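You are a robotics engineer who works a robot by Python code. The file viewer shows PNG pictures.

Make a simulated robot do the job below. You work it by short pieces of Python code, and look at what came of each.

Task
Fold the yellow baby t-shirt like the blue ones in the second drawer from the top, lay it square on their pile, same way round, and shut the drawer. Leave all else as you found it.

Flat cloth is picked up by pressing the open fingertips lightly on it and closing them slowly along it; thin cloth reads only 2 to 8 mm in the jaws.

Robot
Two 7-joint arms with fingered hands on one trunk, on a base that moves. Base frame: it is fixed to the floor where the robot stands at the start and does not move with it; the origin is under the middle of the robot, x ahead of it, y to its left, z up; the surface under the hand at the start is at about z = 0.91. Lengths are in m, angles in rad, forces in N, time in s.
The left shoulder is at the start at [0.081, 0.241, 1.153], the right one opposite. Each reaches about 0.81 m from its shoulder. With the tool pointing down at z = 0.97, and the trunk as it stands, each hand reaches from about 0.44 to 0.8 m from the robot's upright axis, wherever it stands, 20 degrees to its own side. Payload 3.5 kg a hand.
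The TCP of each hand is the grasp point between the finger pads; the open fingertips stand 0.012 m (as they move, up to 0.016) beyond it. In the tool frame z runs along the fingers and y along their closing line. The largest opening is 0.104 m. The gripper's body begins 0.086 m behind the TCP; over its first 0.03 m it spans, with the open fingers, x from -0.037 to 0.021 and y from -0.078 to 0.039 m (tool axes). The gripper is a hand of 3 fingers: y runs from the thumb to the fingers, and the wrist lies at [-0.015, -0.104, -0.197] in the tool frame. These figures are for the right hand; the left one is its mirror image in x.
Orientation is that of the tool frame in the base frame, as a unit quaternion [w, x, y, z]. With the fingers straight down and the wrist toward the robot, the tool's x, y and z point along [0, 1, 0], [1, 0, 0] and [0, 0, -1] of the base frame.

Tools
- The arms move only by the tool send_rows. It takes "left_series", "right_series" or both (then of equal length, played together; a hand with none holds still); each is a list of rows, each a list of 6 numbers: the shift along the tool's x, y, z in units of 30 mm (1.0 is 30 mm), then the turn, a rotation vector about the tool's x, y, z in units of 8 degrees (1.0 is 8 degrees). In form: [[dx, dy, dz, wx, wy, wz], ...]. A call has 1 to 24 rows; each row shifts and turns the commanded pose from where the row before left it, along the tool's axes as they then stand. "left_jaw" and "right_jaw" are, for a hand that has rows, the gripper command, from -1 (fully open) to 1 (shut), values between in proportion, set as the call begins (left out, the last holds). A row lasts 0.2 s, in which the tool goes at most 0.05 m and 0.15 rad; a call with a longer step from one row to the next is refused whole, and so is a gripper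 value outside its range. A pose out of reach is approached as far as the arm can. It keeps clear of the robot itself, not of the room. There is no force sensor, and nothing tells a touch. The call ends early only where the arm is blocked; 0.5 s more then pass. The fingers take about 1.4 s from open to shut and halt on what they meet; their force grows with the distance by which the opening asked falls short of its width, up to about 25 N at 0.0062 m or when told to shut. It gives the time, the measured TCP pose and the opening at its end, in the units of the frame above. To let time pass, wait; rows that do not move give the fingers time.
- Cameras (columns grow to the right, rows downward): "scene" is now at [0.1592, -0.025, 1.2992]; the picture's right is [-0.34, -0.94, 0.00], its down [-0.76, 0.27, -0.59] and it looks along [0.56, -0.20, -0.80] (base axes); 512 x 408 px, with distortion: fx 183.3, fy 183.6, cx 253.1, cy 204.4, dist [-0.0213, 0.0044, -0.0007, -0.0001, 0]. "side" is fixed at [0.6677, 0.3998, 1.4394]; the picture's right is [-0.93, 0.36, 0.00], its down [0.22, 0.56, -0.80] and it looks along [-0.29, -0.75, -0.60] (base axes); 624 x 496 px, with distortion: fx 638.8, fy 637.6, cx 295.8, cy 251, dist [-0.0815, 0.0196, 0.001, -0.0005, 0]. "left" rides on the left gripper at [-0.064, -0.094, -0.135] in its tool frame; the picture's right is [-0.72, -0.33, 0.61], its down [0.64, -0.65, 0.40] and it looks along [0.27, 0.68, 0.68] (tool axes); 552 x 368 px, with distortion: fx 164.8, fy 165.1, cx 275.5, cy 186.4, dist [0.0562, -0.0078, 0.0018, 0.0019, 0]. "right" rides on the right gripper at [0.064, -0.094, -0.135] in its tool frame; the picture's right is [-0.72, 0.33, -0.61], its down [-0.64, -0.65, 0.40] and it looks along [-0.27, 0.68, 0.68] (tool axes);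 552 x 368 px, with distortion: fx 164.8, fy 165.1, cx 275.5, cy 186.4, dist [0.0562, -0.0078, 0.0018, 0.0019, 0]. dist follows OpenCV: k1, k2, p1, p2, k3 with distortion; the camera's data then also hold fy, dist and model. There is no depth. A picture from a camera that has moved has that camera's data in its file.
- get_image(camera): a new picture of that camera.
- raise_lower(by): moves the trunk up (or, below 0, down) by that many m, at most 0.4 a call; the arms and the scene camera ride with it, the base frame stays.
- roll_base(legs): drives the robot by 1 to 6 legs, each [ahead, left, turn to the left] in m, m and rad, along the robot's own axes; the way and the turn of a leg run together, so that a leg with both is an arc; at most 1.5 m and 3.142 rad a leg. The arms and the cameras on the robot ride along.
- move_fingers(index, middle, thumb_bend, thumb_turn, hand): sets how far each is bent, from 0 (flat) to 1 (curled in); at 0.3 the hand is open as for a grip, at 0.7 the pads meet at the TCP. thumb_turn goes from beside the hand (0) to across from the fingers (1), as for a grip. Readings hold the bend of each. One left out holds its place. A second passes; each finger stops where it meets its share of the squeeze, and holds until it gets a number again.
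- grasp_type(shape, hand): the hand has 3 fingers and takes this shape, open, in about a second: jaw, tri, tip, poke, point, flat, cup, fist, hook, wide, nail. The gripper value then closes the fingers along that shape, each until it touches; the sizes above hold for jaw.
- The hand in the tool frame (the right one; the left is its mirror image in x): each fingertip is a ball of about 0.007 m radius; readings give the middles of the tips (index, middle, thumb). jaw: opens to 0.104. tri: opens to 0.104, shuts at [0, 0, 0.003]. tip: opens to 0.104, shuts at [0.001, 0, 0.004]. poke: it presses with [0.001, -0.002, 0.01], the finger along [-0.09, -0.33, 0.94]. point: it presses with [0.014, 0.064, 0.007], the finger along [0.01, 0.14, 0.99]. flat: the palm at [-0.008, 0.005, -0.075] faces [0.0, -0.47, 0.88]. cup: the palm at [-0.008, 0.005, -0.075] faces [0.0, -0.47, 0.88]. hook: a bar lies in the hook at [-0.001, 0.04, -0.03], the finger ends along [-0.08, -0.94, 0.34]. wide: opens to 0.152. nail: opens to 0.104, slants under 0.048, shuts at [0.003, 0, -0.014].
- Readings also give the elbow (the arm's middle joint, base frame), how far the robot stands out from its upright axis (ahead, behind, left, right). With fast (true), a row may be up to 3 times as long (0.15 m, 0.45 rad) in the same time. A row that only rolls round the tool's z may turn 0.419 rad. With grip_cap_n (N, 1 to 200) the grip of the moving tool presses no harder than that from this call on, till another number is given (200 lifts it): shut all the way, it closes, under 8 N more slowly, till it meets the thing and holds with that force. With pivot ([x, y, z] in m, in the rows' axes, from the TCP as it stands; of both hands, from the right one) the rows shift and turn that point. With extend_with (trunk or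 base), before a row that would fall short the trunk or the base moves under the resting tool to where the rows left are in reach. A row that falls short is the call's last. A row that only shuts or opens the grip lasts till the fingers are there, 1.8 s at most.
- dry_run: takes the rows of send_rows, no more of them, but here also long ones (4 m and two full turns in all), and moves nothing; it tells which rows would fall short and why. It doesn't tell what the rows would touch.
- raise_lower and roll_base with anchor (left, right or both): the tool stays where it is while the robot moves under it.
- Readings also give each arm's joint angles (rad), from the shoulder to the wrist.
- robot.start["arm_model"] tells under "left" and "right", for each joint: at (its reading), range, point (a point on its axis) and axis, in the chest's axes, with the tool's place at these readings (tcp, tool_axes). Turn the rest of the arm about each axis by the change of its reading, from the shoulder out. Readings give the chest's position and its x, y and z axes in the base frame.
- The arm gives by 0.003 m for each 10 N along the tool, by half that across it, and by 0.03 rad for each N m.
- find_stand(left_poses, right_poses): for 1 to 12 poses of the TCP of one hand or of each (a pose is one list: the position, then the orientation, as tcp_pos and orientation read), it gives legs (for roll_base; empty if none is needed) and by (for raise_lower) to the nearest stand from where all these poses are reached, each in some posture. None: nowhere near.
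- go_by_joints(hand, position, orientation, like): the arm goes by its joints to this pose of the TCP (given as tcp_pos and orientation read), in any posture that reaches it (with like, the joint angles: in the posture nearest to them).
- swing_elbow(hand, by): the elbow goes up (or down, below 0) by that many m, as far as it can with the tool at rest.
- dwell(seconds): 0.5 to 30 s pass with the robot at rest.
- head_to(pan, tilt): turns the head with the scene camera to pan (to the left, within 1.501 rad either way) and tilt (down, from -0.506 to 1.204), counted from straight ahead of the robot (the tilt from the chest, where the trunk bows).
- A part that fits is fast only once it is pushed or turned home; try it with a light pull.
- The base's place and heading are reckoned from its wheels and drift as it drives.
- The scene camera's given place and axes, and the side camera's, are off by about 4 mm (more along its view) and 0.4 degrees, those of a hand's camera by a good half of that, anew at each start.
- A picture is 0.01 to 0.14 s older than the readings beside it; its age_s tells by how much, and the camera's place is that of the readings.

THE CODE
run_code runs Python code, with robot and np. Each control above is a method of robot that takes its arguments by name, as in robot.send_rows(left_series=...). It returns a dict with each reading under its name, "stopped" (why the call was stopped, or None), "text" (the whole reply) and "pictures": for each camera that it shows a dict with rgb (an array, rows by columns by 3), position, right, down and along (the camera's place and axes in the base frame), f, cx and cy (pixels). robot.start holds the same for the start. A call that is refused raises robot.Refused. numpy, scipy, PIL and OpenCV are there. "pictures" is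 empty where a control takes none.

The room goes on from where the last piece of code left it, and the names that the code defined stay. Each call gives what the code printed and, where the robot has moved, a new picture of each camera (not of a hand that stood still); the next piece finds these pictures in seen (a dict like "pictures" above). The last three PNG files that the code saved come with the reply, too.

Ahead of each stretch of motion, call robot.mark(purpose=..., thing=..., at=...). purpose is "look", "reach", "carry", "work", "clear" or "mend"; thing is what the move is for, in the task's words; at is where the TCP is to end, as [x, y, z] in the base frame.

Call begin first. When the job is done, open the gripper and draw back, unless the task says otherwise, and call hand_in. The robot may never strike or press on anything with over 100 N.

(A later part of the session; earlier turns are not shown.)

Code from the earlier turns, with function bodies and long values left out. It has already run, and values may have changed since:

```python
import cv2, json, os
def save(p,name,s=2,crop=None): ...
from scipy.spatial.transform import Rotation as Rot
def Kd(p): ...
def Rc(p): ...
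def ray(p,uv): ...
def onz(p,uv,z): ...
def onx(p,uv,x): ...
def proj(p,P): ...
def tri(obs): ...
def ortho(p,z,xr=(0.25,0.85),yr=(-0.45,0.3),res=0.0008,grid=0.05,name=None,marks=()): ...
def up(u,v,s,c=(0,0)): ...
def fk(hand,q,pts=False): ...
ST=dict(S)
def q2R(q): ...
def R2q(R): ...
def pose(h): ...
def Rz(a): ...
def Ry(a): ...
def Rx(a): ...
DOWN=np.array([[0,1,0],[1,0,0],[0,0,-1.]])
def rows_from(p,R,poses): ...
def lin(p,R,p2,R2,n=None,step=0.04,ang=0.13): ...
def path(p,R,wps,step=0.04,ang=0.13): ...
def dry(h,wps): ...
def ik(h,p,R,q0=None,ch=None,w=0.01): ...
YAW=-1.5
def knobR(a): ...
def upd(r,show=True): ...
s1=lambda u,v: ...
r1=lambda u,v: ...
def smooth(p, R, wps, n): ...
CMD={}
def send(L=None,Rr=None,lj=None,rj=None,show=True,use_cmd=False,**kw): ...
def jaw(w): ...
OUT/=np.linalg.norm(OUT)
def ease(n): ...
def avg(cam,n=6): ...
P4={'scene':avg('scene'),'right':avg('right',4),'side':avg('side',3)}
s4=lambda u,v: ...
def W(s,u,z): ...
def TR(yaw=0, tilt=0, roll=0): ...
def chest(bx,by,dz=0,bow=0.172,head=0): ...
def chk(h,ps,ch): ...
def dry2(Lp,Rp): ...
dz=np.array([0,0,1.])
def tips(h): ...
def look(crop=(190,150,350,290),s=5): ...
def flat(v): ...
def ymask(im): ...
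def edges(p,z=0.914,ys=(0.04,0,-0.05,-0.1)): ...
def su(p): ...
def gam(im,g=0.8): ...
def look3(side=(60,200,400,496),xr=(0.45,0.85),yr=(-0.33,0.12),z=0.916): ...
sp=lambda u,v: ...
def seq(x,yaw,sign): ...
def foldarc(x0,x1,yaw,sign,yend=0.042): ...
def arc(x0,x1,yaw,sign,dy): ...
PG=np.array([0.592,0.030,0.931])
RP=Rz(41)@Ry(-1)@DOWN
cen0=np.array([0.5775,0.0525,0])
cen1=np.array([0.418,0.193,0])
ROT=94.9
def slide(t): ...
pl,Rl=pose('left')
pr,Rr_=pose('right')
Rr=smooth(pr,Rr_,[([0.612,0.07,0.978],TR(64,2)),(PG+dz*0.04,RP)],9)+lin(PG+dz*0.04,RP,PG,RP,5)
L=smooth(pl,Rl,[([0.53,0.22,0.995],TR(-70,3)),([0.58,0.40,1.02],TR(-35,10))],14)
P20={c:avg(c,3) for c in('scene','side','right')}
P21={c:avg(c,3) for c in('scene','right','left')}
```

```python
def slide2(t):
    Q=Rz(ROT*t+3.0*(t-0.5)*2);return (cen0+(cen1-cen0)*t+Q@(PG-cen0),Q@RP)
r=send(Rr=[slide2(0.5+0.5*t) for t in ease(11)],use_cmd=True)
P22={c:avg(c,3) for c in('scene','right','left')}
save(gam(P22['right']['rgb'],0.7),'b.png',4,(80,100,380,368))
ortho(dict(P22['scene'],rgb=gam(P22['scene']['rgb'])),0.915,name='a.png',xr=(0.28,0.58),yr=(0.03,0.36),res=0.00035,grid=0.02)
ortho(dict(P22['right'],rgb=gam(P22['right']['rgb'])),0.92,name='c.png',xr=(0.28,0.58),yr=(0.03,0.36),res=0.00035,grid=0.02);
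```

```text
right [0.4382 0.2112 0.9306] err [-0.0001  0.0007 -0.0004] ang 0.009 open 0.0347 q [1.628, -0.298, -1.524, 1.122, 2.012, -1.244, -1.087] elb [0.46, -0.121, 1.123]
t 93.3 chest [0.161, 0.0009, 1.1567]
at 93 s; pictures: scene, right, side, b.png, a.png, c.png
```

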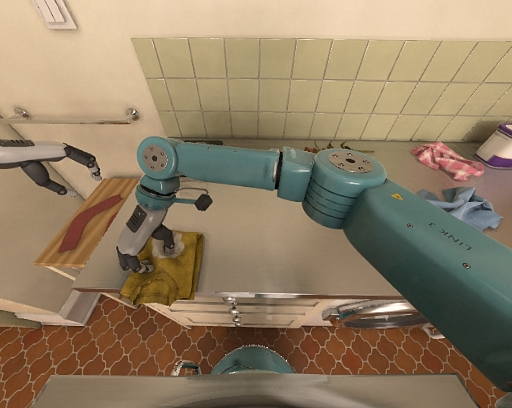

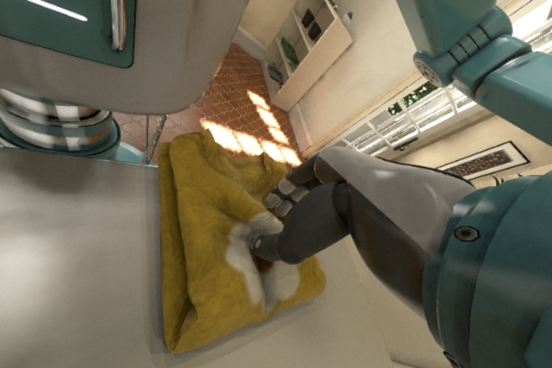

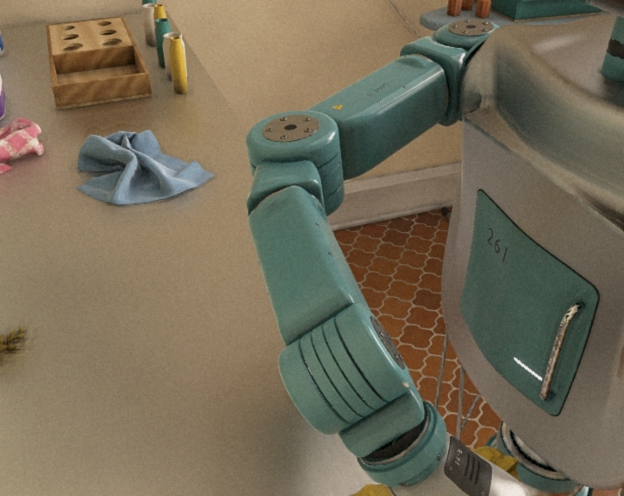

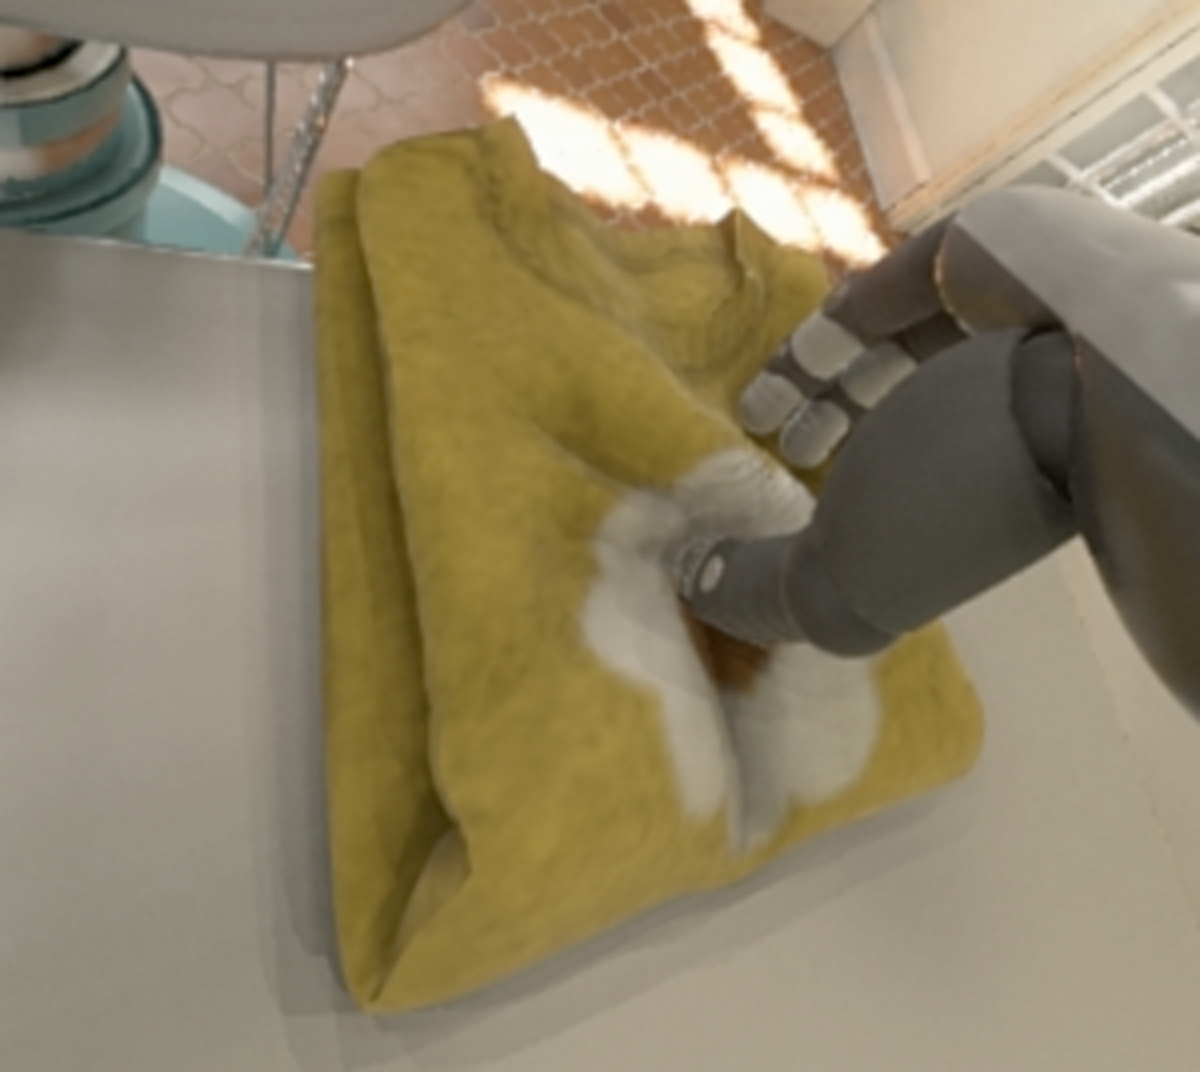

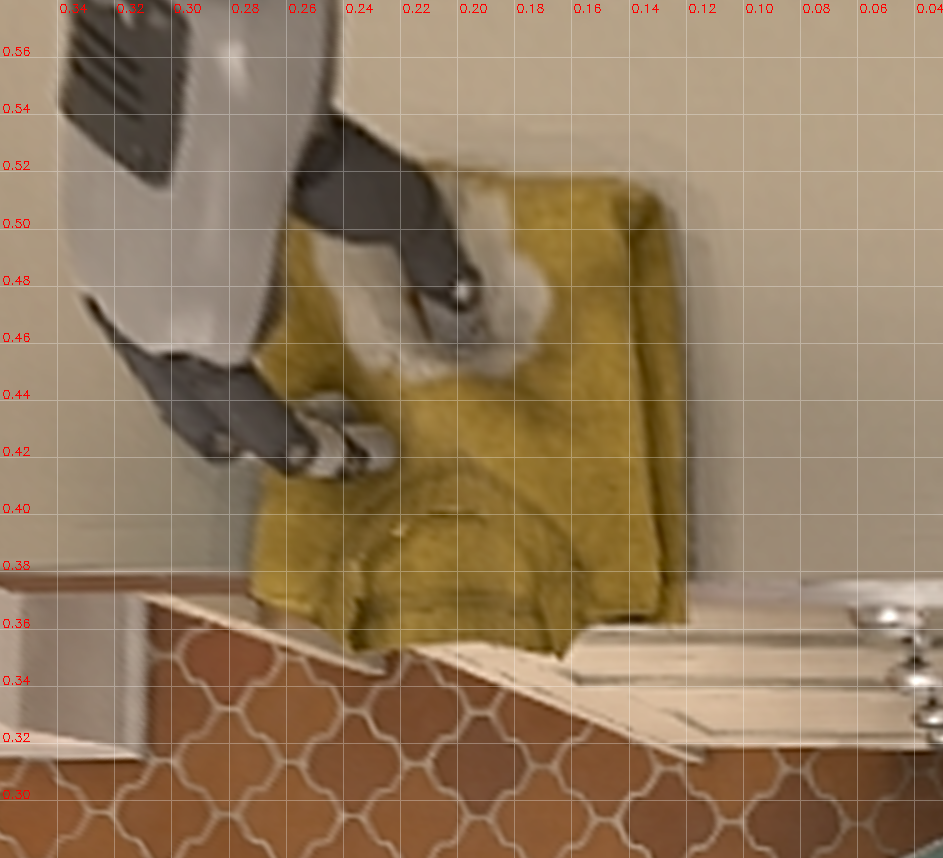

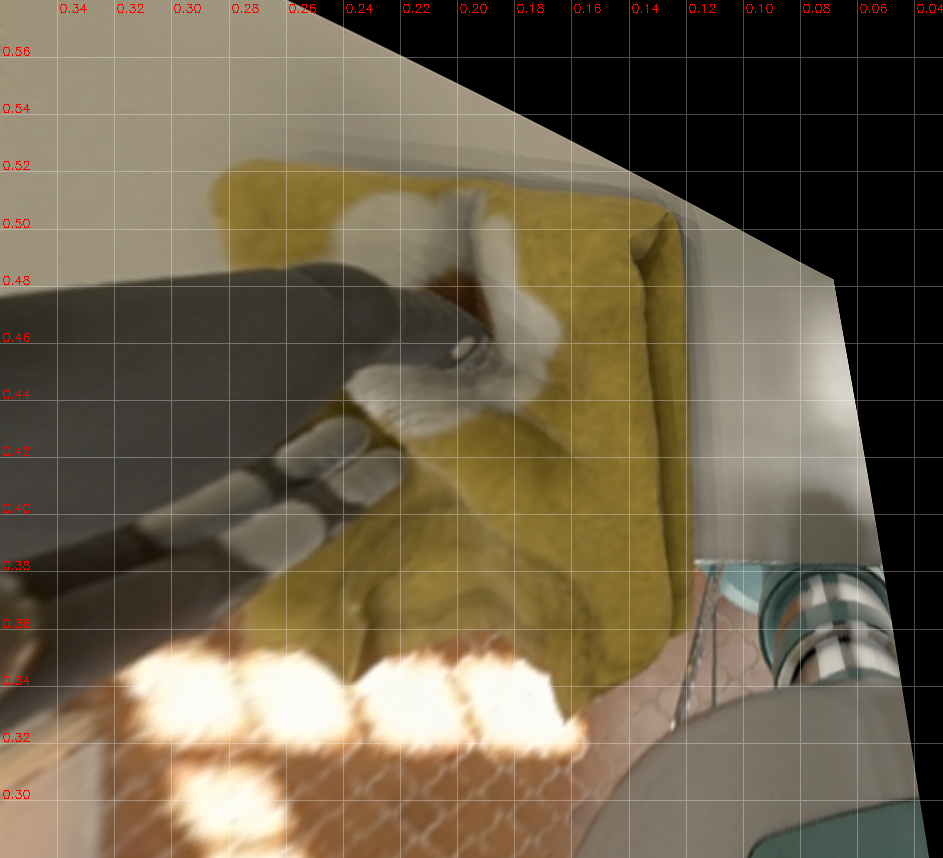

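```python
print(ST['right_bend'],ST['right_fingertips'],ST['right_shape']);print(r['text'][-900:])
p0,R0=CMD['right']
robot.mark(purpose='mend',thing='folded yellow t-shirt',at=list(p0+OUT*0.018))
r=send(Rr=lin(p0,R0,p0+OUT*0.018,R0,5),rj=jaw(0.058),use_cmd=True)
print(ST['right_bend'],ST['right_fingertips'])
P22={c:avg(c,3) for c in('scene','right','left')}
save(gam(P22['right']['rgb'],0.7),'b.png',4,(80,100,380,368))
ortho(dict(P22['scene'],rgb=gam(P22['scene']['rgb'])),0.915,name='a.png',xr=(0.28,0.58),yr=(0.03,0.36),res=0.00035,grid=0.02);
```

```text
[0.59, 0.58, 0.56, 1.0] [[0.0062, 0.0218, 0.0043], [-0.011, 0.0225, 0.0042], [0.0, -0.0262, 0.0033]] jaw
[[-0.0062, 0.028, 0.0039], [0.0106, 0.0276, 0.0035], [0.0004, -0.0291, 0.0029]]
left_joint angles: [1.573, 1.573, -1.26, 1.861, 1.929, -0.941, -0.44]
left_elbow: [0.205, 0.543, 1.157]
right_tcp_pos: [0.4382, 0.2112, 0.9306]
right_orientation: [0.0, -0.412, 0.911, 0.009]
right_opening: 0.0347
right_shape: jaw
right_bend: [0.59, 0.58, 0.56, 1.0]
right_fingertips: [[0.0062, 0.0218, 0.0043], [-0.011, 0.0225, 0.0042], [0.0, -0.0262, 0.0033]]
right_joint angles: [1.628, -0.298, -1.524, 1.122, 2.012, -1.244, -1.087]
right_elbow: [0.46, -0.121, 1.123]
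right joints allow a turn about the tool's z of: [2.094, -0.175]
trunk travel left (down, up): [-0.251, 0.503]
robot x, y, heading: [0.103, 0.0034, 0.005]
stands out: [0.54, 0.24, 0.6, 0.31]
chest position: [0.161, 0.0009, 1.1567]
chest axes: [[0.9854, 0.0074, -0.1702], [-0.0076, 1.0, -0.0001], [0.1702, 0.0014, 0.9854]]
head pan, tilt: [0.0, 0.852]
right [0.4207 0.2115 0.931 ] err [0.0004 0.0006 0.    ] ang 0.010 open 0.0503 q [1.628, -0.286, -1.531, 1.208, 1.99, -1.21, -1.019] elb [0.461, -0.125, 1.122]
t 94.9 chest [0.1611, 0.0008, 1.1567]
[0.51, 0.48, 0.52, 1.0] [[0.0057, 0.0325, 0.0043], [-0.0114, 0.0346, 0.0037], [-0.0007, -0.0276, 0.0028]]
at 95 s; pictures: scene, right, side, b.png, a.png
```

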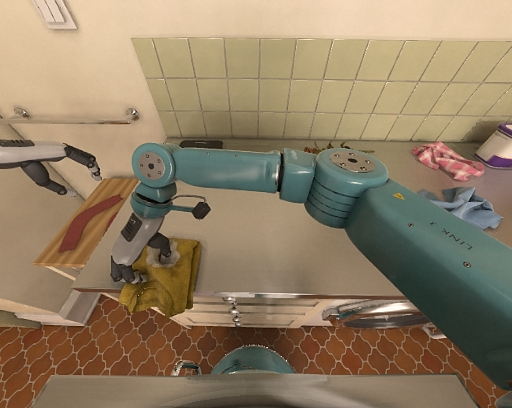

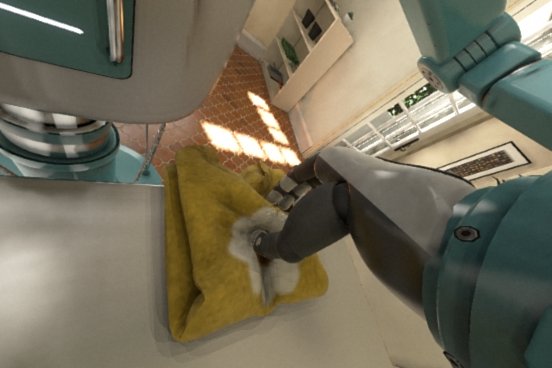

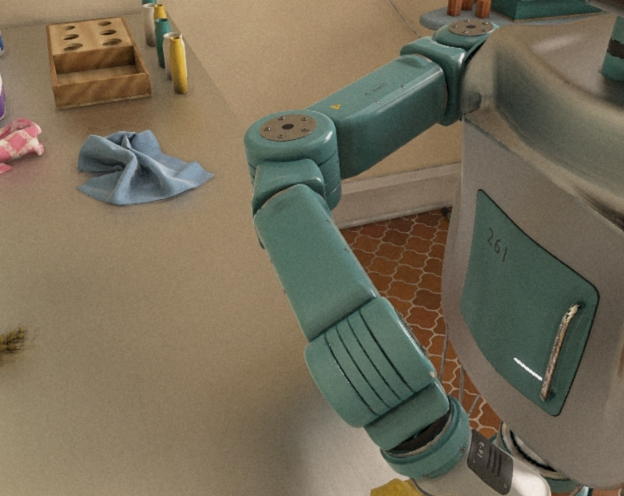

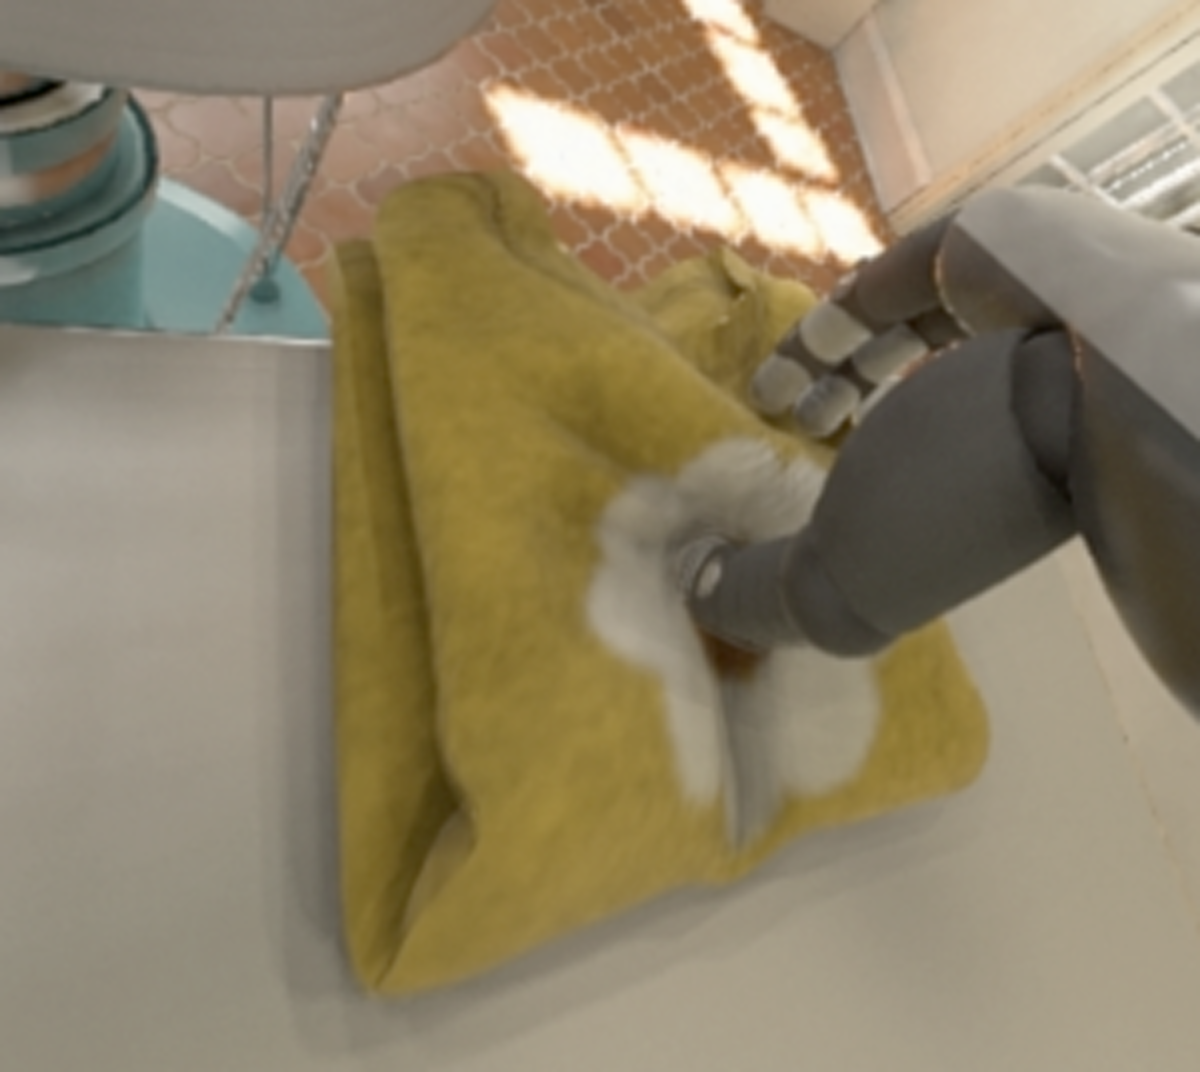

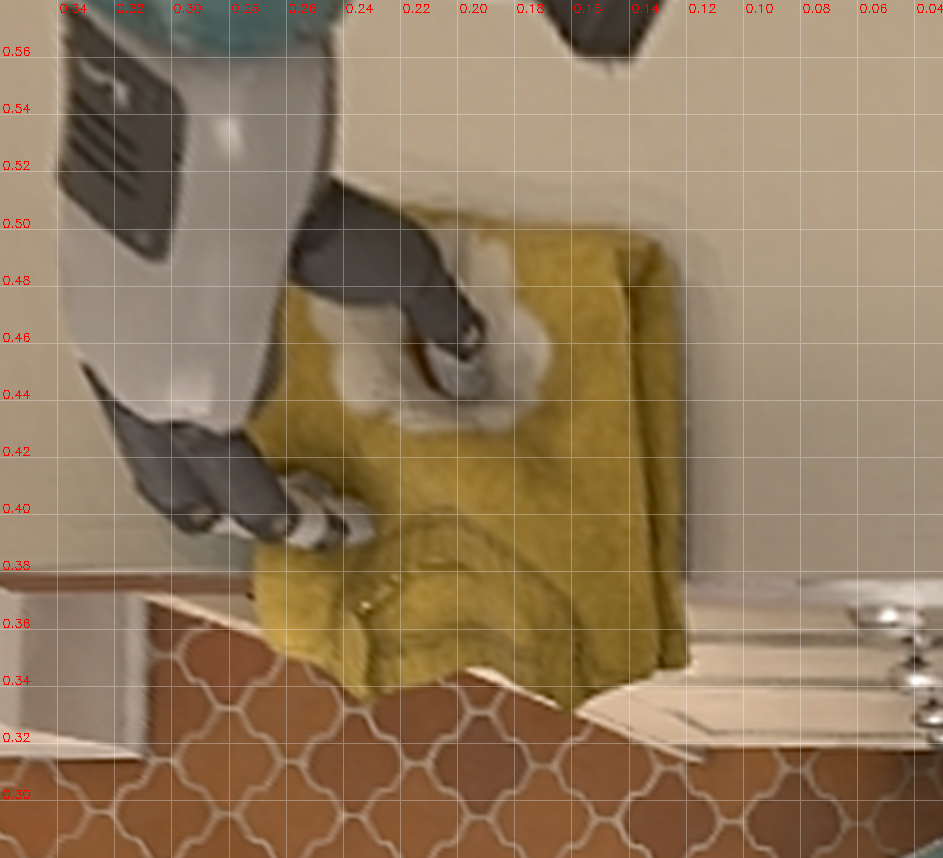

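```python
p0,R0=CMD['right']
robot.mark(purpose='clear',thing='folded yellow t-shirt',at=[0.44,0.12,1.02])
Rr=lin(p0,R0,p0+dz*0.008,R0,3)+smooth(p0+dz*0.008,R0,[(p0+dz*0.05,R0),([0.46,0.10,1.02],TR(110,0))],7)
r=send(Rr=Rr,rj=jaw(0.068),use_cmd=True)
P23={c:avg(c,3) for c in('scene','right','left')}
save(gam(P23['right']['rgb'],0.7),'b.png',4,(60,80,360,348))
save(gam(P23['scene']['rgb']),'c.png',10,(105,215,225,325))
ortho(dict(P23['scene'],rgb=gam(P23['scene']['rgb'])),0.92,name='a.png',xr=(0.28,0.58),yr=(0.03,0.36),res=0.00035,grid=0.02);
```

```text
right [0.46   0.1001 1.0189] err [ 0.      0.0001 -0.0011] ang 0.009 open 0.0661 q [1.908, 0.216, -1.543, 1.78, 1.963, -0.983, -0.384] elb [0.48, -0.2739, 1.203]
t 97.6 chest [0.1613, 0.0009, 1.1563]
at 98 s; pictures: scene, right, side, b.png, c.png, a.png
```

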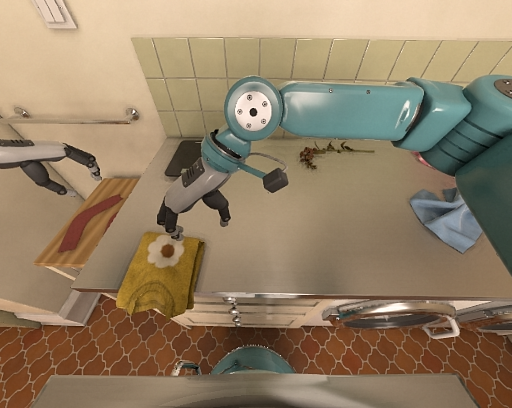

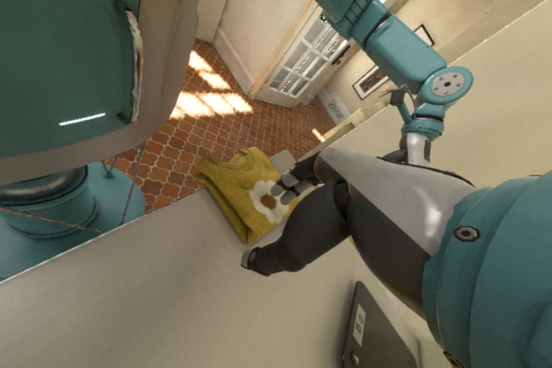

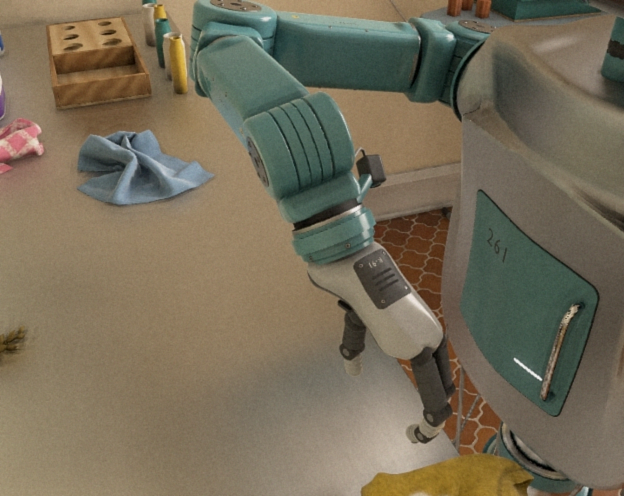

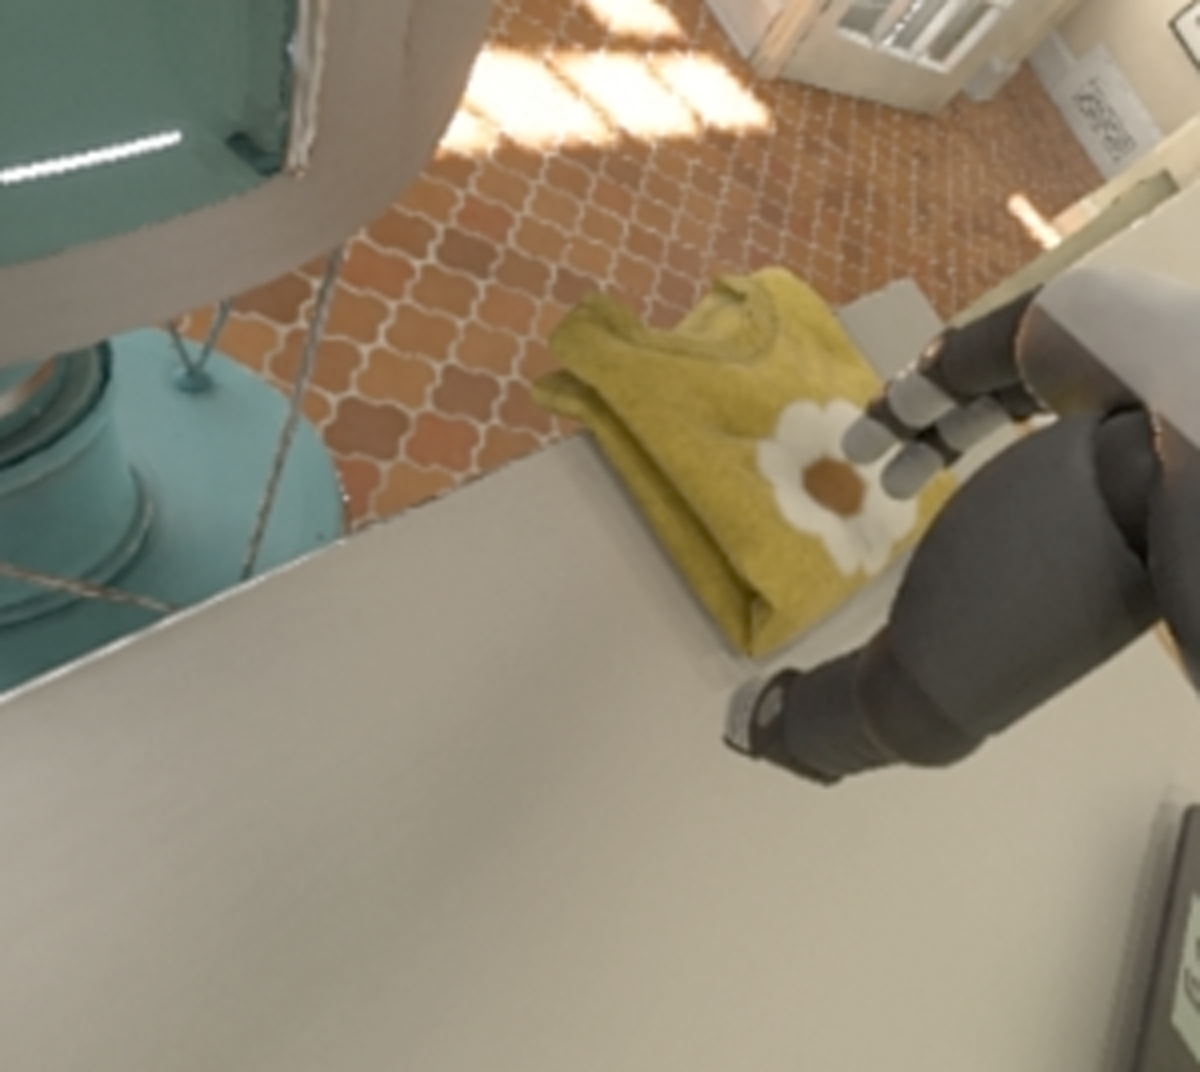

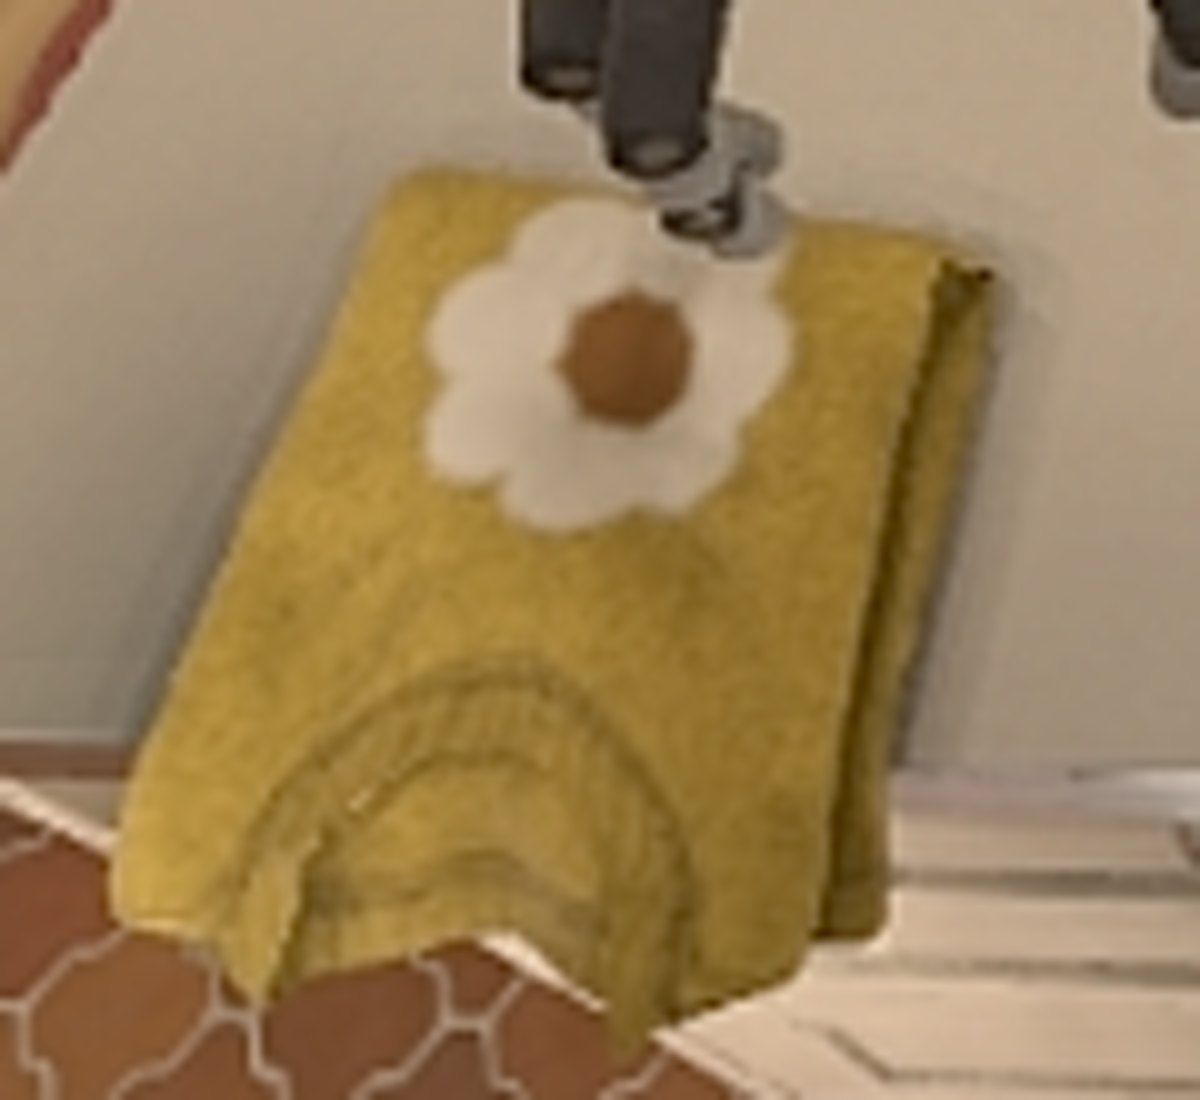

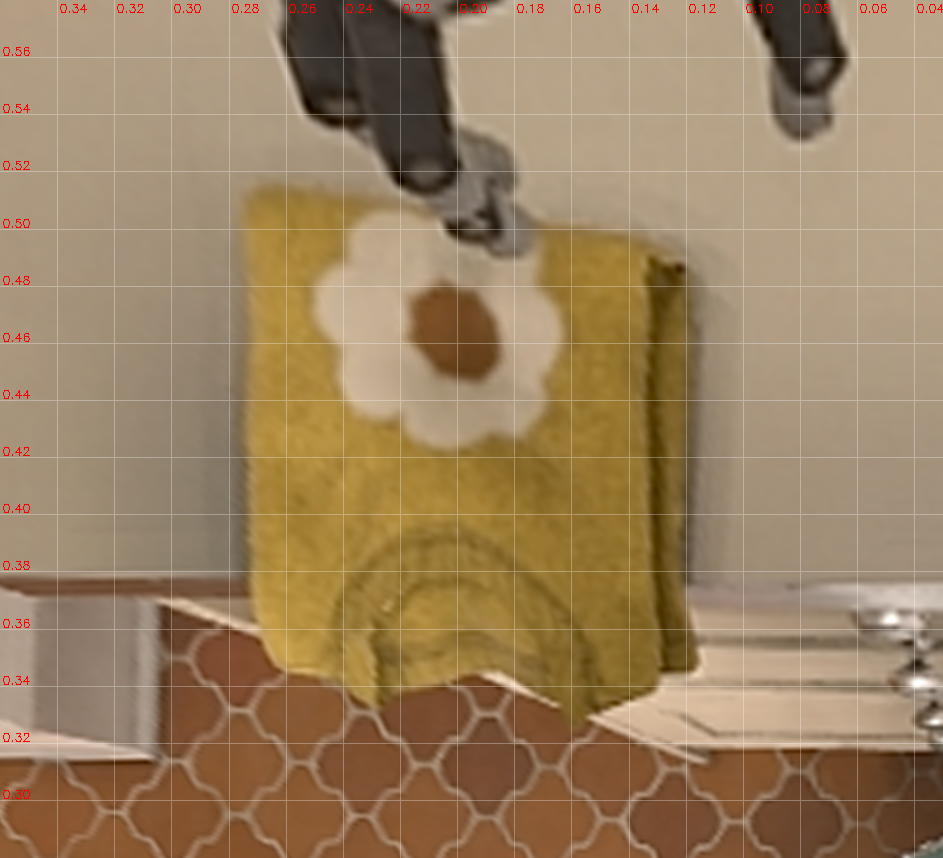

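```python
print(tri([(P23['scene'],up(627,358,10,(105,215))),(P23['right'],up(833,486,4,(60,80)))]))
def knobRr(a):
    c,s=np.cos(np.radians(a)),np.sin(np.radians(a))
    return Rz(YAW)@np.array([[-s,0,-c],[0,1,0],[c,0,-s]]).T
RKr=knobRr(30);print(np.linalg.det(RKr))
def two(x,z,tilt,yc=0.197,hw=0.05,roll=20):
    return (np.array([x,yc+hw,z]),TR(0,tilt,-roll)),(np.array([x,yc-hw,z]),TR(0,tilt,roll))
b0=np.array(ST['robot x, y, heading'][:2]+[0])
for bx in(-0.21,-0.26):
    off=np.array([bx,0.22,0])-b0
    pl,Rl=pose('left');pr,Rr_=pose('right')
    Rp=[([0.28,0.12,0.85],TR(90,0,35)),([0.335,0.06,0.685],RKr),([0.397,0.06,0.658],RKr),([0.2,0.065,0.658],RKr),([0.03,0.07,0.658],RKr)]
    print(bx,'knob',dry2(None,[(np.array(p)-off,R) for p,R in Rp])[:330])
    seqs=[two(0.30,0.93,65),two(0.365,0.915,68),two(0.32,1.05,35),two(0.33,0.85,22),two(0.29,0.77,22),two(0.235,0.675,22)]
    Lp=[(a[0][0]-off,a[0][1]) for a in seqs];Rp=[(a[1][0]-off,a[1][1]) for a in seqs]
    print(bx,'place',dry2(Lp,Rp)[:500])
```

```text
(array([0.4556, 0.1927, 0.9337]), [0.0013, 0.0013])
1.0
-0.21 knob every row is in reach
right fingertips at the last pose, as now bent (base frame): [[0.344, -0.106, 0.653], [0.353, -0.107, 0.667], [0.344, -0.19, 0.659]]
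-0.21 place every row is in reach
left fingertips at the last pose, as now bent (base frame): [[0.575, 0.022, 0.685], [0.577, 0.038, 0.679], [0.522, 0.029, 0.662]]
right fingertips at the last pose, as now bent (base frame): [[0.588, -0.064, 0.69], [0.588, -0.08, 0.684], [0.51, -0.069, 0.658]]
-0.26 knob right hand would fall short: row 1, 2 (row 1: the arm is stretched; short by 0.023 m and 0.052 rad; another posture of the arm reaches the last pose; with extend_with the robot looks for a place from which the rows are in reach)
right fingertips at the last pose, as now bent (base frame): [[0.394, -0.106, 0.653], [0.403, -0.107,
-0.26 place every row is in reach
left fingertips at the last pose, as now bent (base frame): [[0.625, 0.022, 0.684], [0.627, 0.038, 0.679], [0.572, 0.029, 0.662]]
right fingertips at the last pose, as now bent (base frame): [[0.637, -0.064, 0.69], [0.638, -0.08, 0.684], [0.56, -0.069, 0.658]]
at 98 s; pictures: scene, side
```

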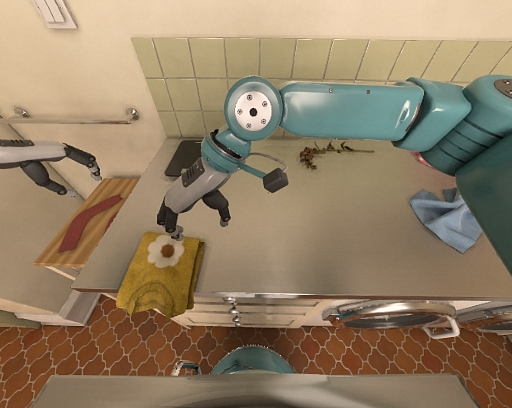

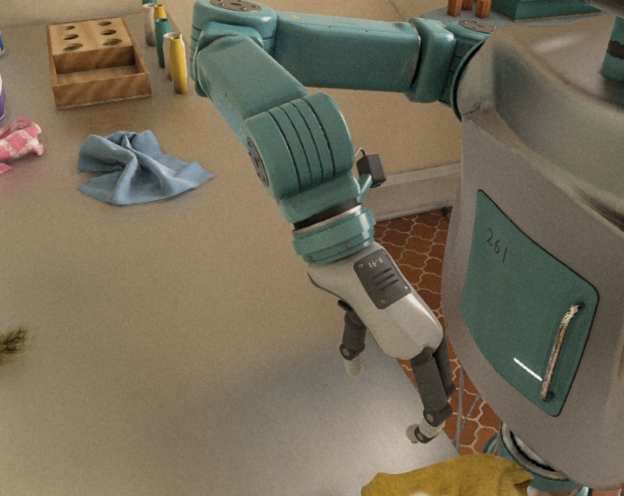

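```python
robot.mark(purpose='reach',thing='knob of the second drawer from the top',at=[0.395,0.06,0.658])
r=upd(robot.roll_base(legs=[[-0.312,0.218,0]]))
pl,Rl=pose('left');pr,Rr_=pose('right')
Rm=Rr_@Rot.from_rotvec(0.55*Rot.from_matrix(Rr_.T@RKr).as_rotvec()).as_matrix()
Rr=smooth(pr,Rr_,[([0.235,0.135,0.85],Rm),([0.33,0.0625,0.685],RKr)],None)
LW=(np.array([0.275,0.30,0.965]),TR(0,60,-20))
L=smooth(pl,Rl,[LW],len(Rr))
print(len(Rr),dry2(L,Rr)[:300])
```

```text
left [0.2641, 0.6162, 1.0202] [0.078, 0.889, 0.449, 0.041] open 0.0423 q [1.574, 1.571, -1.258, 1.861, 1.929, -0.942, -0.44]
right [0.1452, 0.3164, 1.0195] [0.003, -0.162, 0.987, 0.002] open 0.0661 q [1.909, 0.213, -1.543, 1.778, 1.965, -0.983, -0.384]
base [-0.2139, 0.2164, 0.011] chest [-0.1532, 0.2158, 1.1563] t 100.3
13 every row is in reach
left fingertips at the last pose, as now bent (base frame): [[0.291, 0.293, 0.988], [0.297, 0.309, 0.985], [0.264, 0.299, 0.938]]
right fingertips at the last pose, as now bent (base frame): [[0.332, 0.105, 0.678], [0.341, 0.104, 0.693], [0.332, 0.021, 0.683]]
at 100 s; pictures: scene, right, left, side
```

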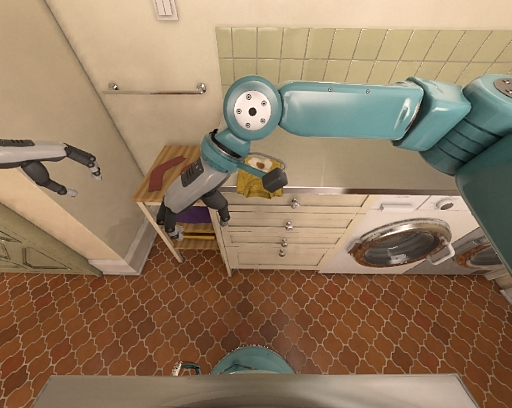

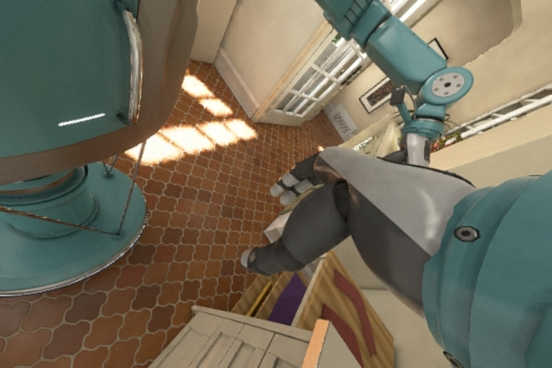

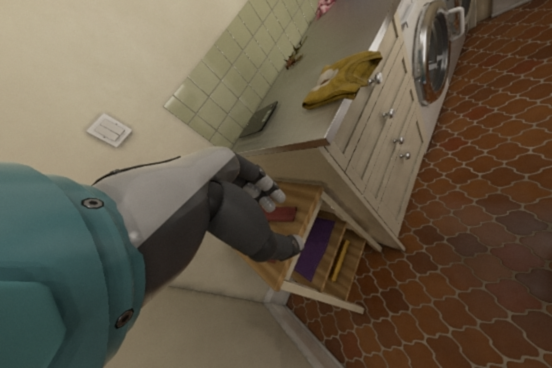

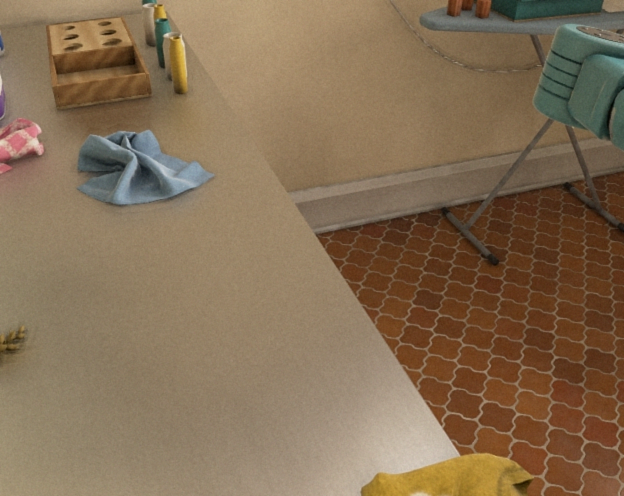

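```python
P24=dict(seen)
print(tri([(P24['scene'],(289,227)),(P24['left'],(392,114))]))
r=send(Rr=Rr,rj=jaw(0.065))
P25={c:avg(c,3) for c in('scene','right','left')}
save(gam(P25['right']['rgb']),'a.png',6,(180,160,320,300))
save(gam(P24['scene']['rgb']),'b.png',8,(215,180,385,280))
save(gam(P24['left']['rgb']),'c.png',8,(290,30,450,180))
print(proj(P25['right'],[[0.393,0.061,0.6615]]))
```

```text
(array([0.3914, 0.0691, 0.6599]), [0.0019, 0.0019])
right [0.331  0.063  0.6853] err [0.001  0.0005 0.0003] ang 0.002 open 0.0649 q [0.52, 0.675, -1.03, 1.499, -0.506, -0.056, -0.009] elb [-0.03, -0.193, 0.923]
t 103.9 chest [-0.1535, 0.2158, 1.1569]
[[246.0454 237.4134]]
at 104 s; pictures: scene, right, side, a.png, b.png, c.png
```

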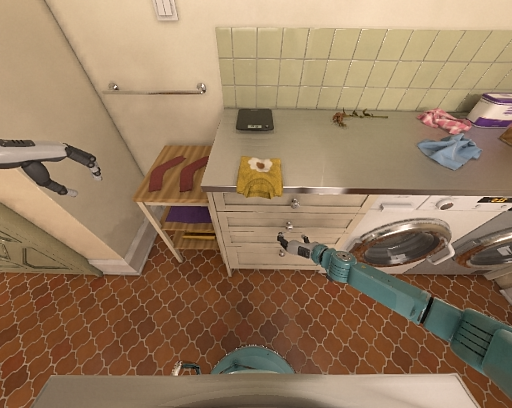

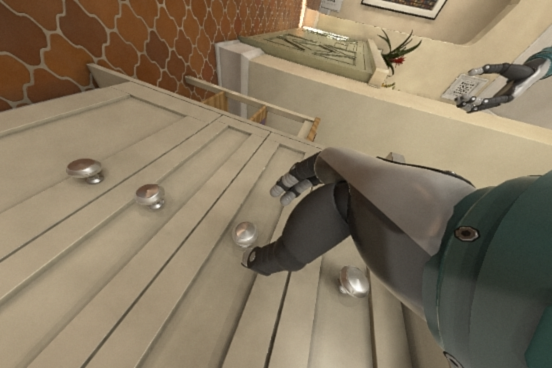

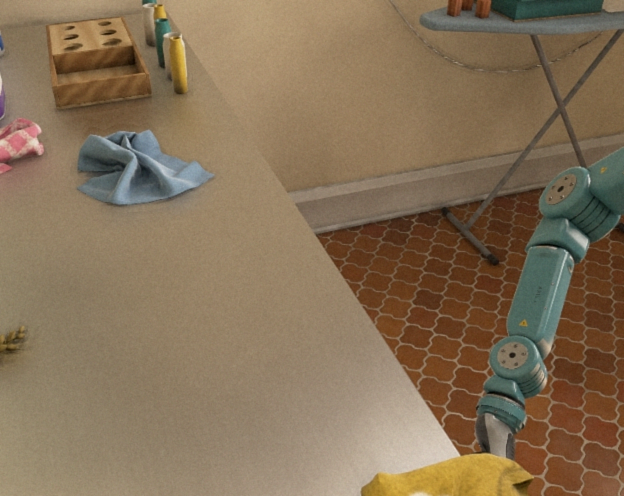

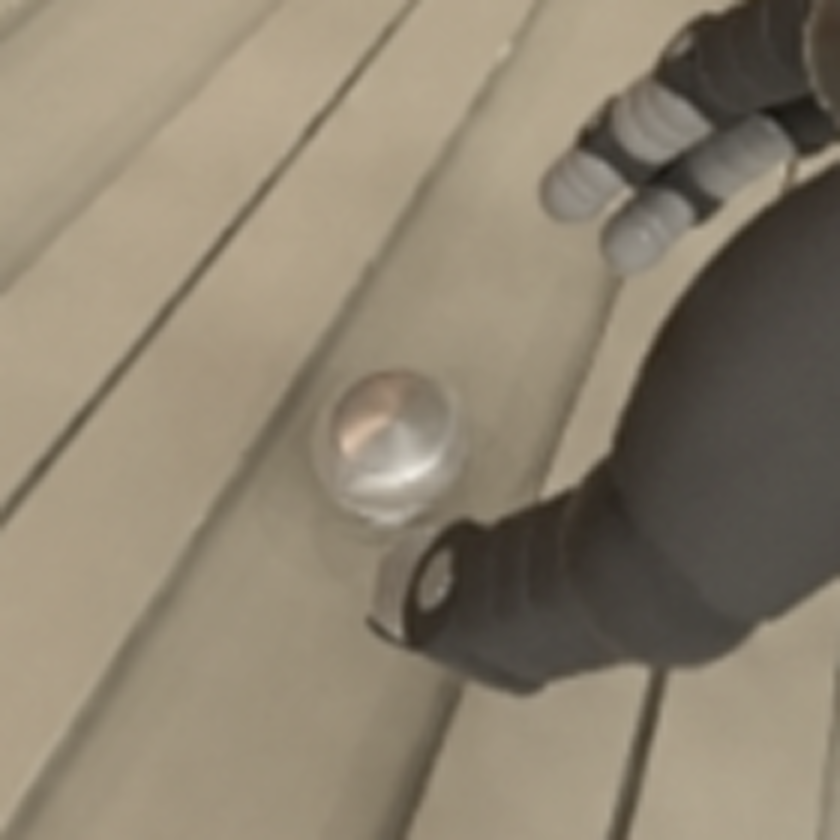

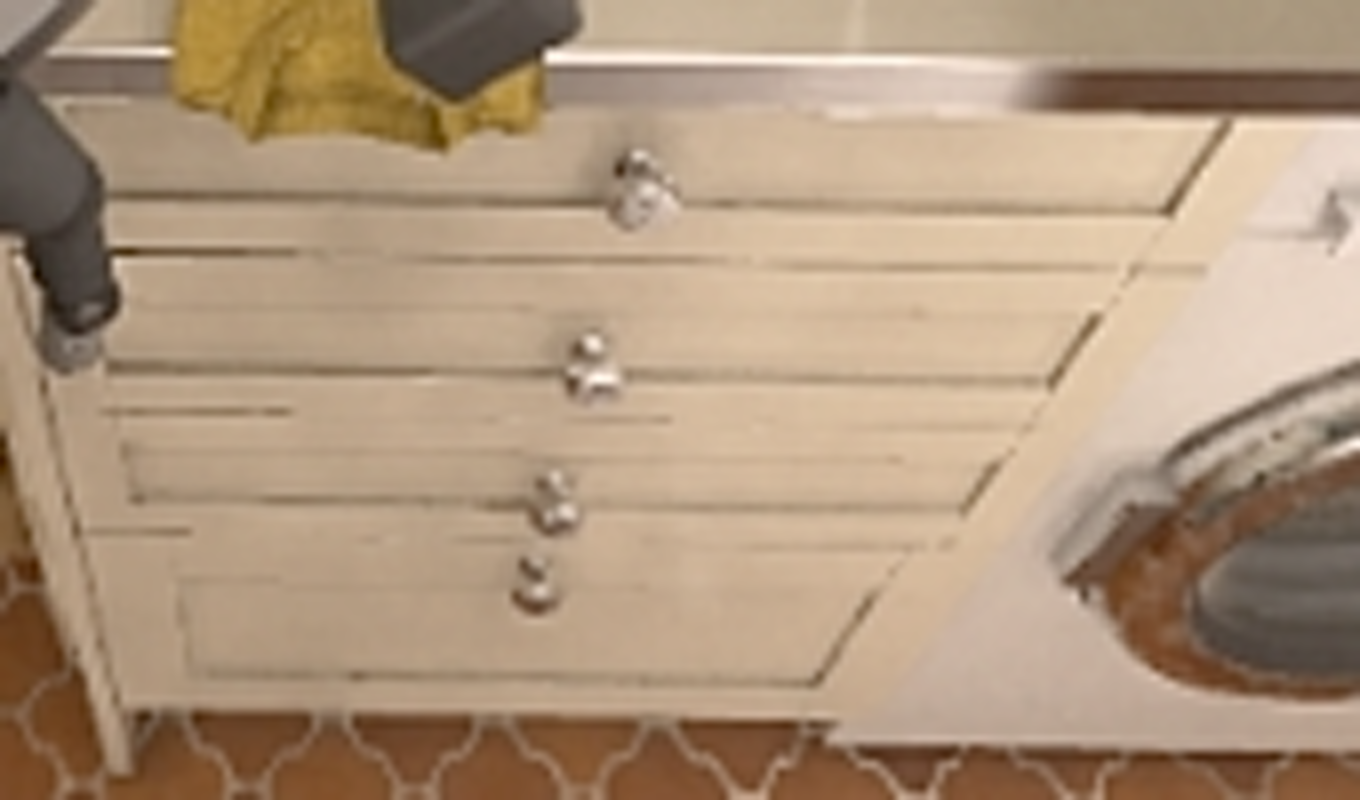

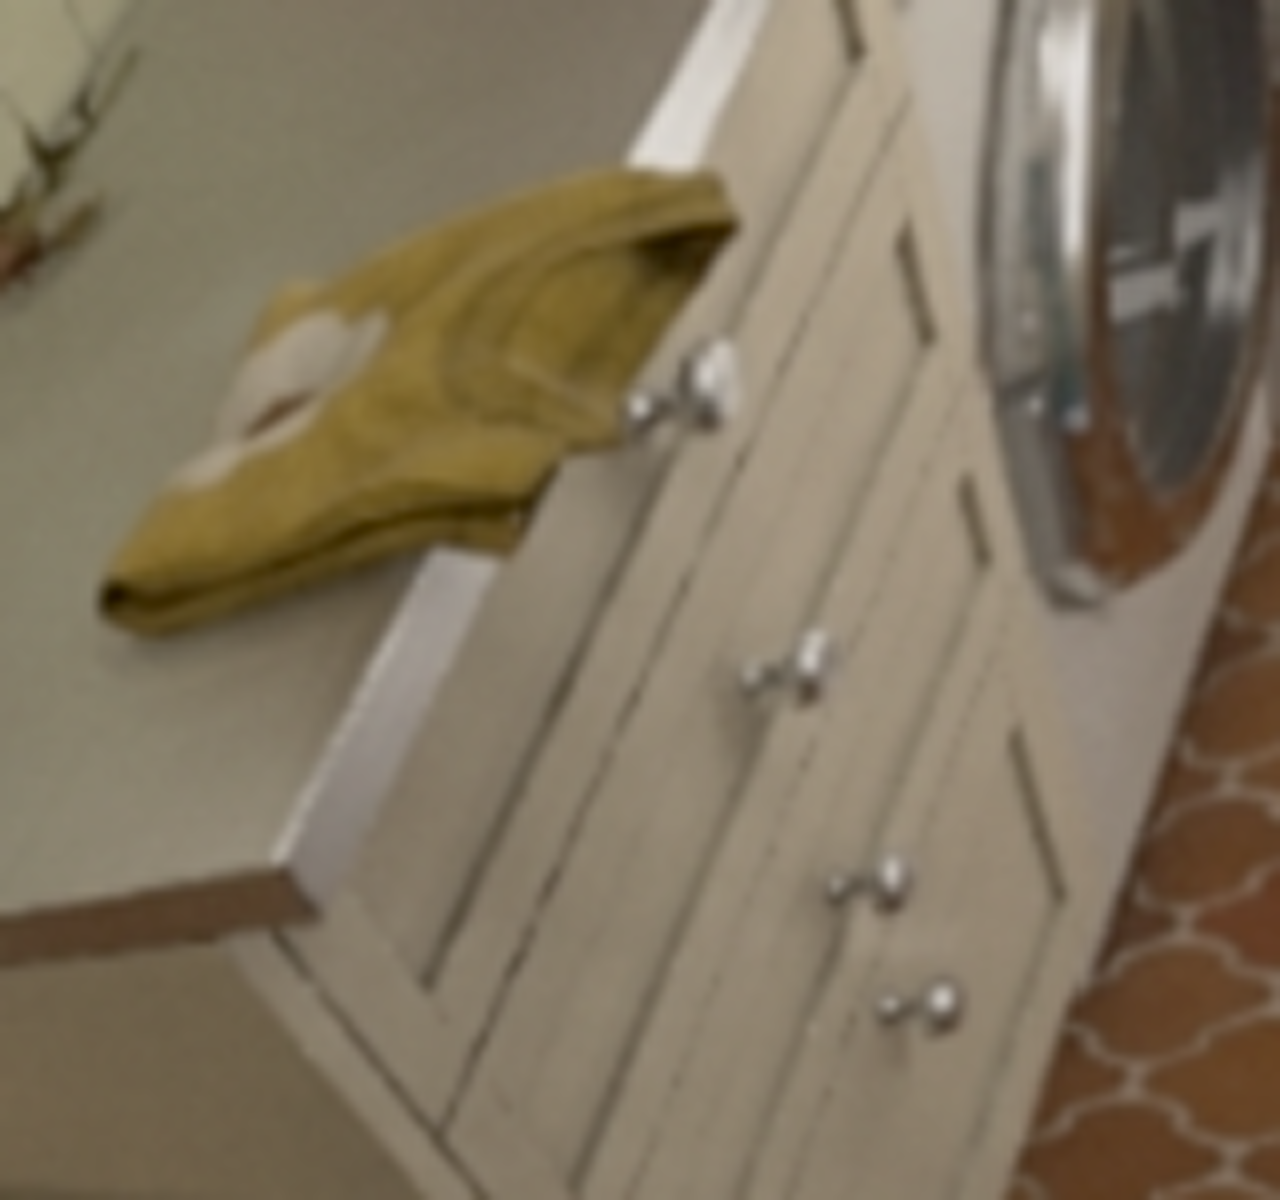

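```python
K2,e=tri([(P25['right'],up(388,447,6,(180,160))),(P24['scene'],up(594,381,8,(215,180))),(P24['left'],up(815,668,8,(290,30)))]);print(K2,e)
def edge_line(p,y0,y1,z=0.912):
    im=ortho(p,z,xr=(0.33,0.43),yr=(y0,y1),res=0.0005,grid=0).astype(float).mean(2)
    pts=[]
    for c in range(10,im.shape[1]-10,20):
        g=np.abs(np.gradient(cv2.GaussianBlur(im[:,c-8:c+8].mean(1)[:,None],(1,7),0)[:,0]))
        seg=g[60:120];pts.append((y1-c*0.0005,0.43-(60+seg.argmax())*0.0005))
    return np.array(pts)
for nm,p in(('then',P4['scene']),('now',P25['scene'])):
    ortho(p,0.912,xr=(0.32,0.44),yr=(-0.5,0.42),res=0.0007,grid=0.02,name='a.png' if nm=='then' else 'b.png')
print(onz(P25['scene'],(202,185.7),0.912),onz(P25['scene'],(440,189.5),0.912))
```

```text
[0.3936 0.0661 0.6581] [0.0018, 0.0031, 0.0023]
[0.375  0.3814 0.912 ] [ 0.3653 -0.366   0.912 ]
at 104 s; pictures: a.png, b.png
```

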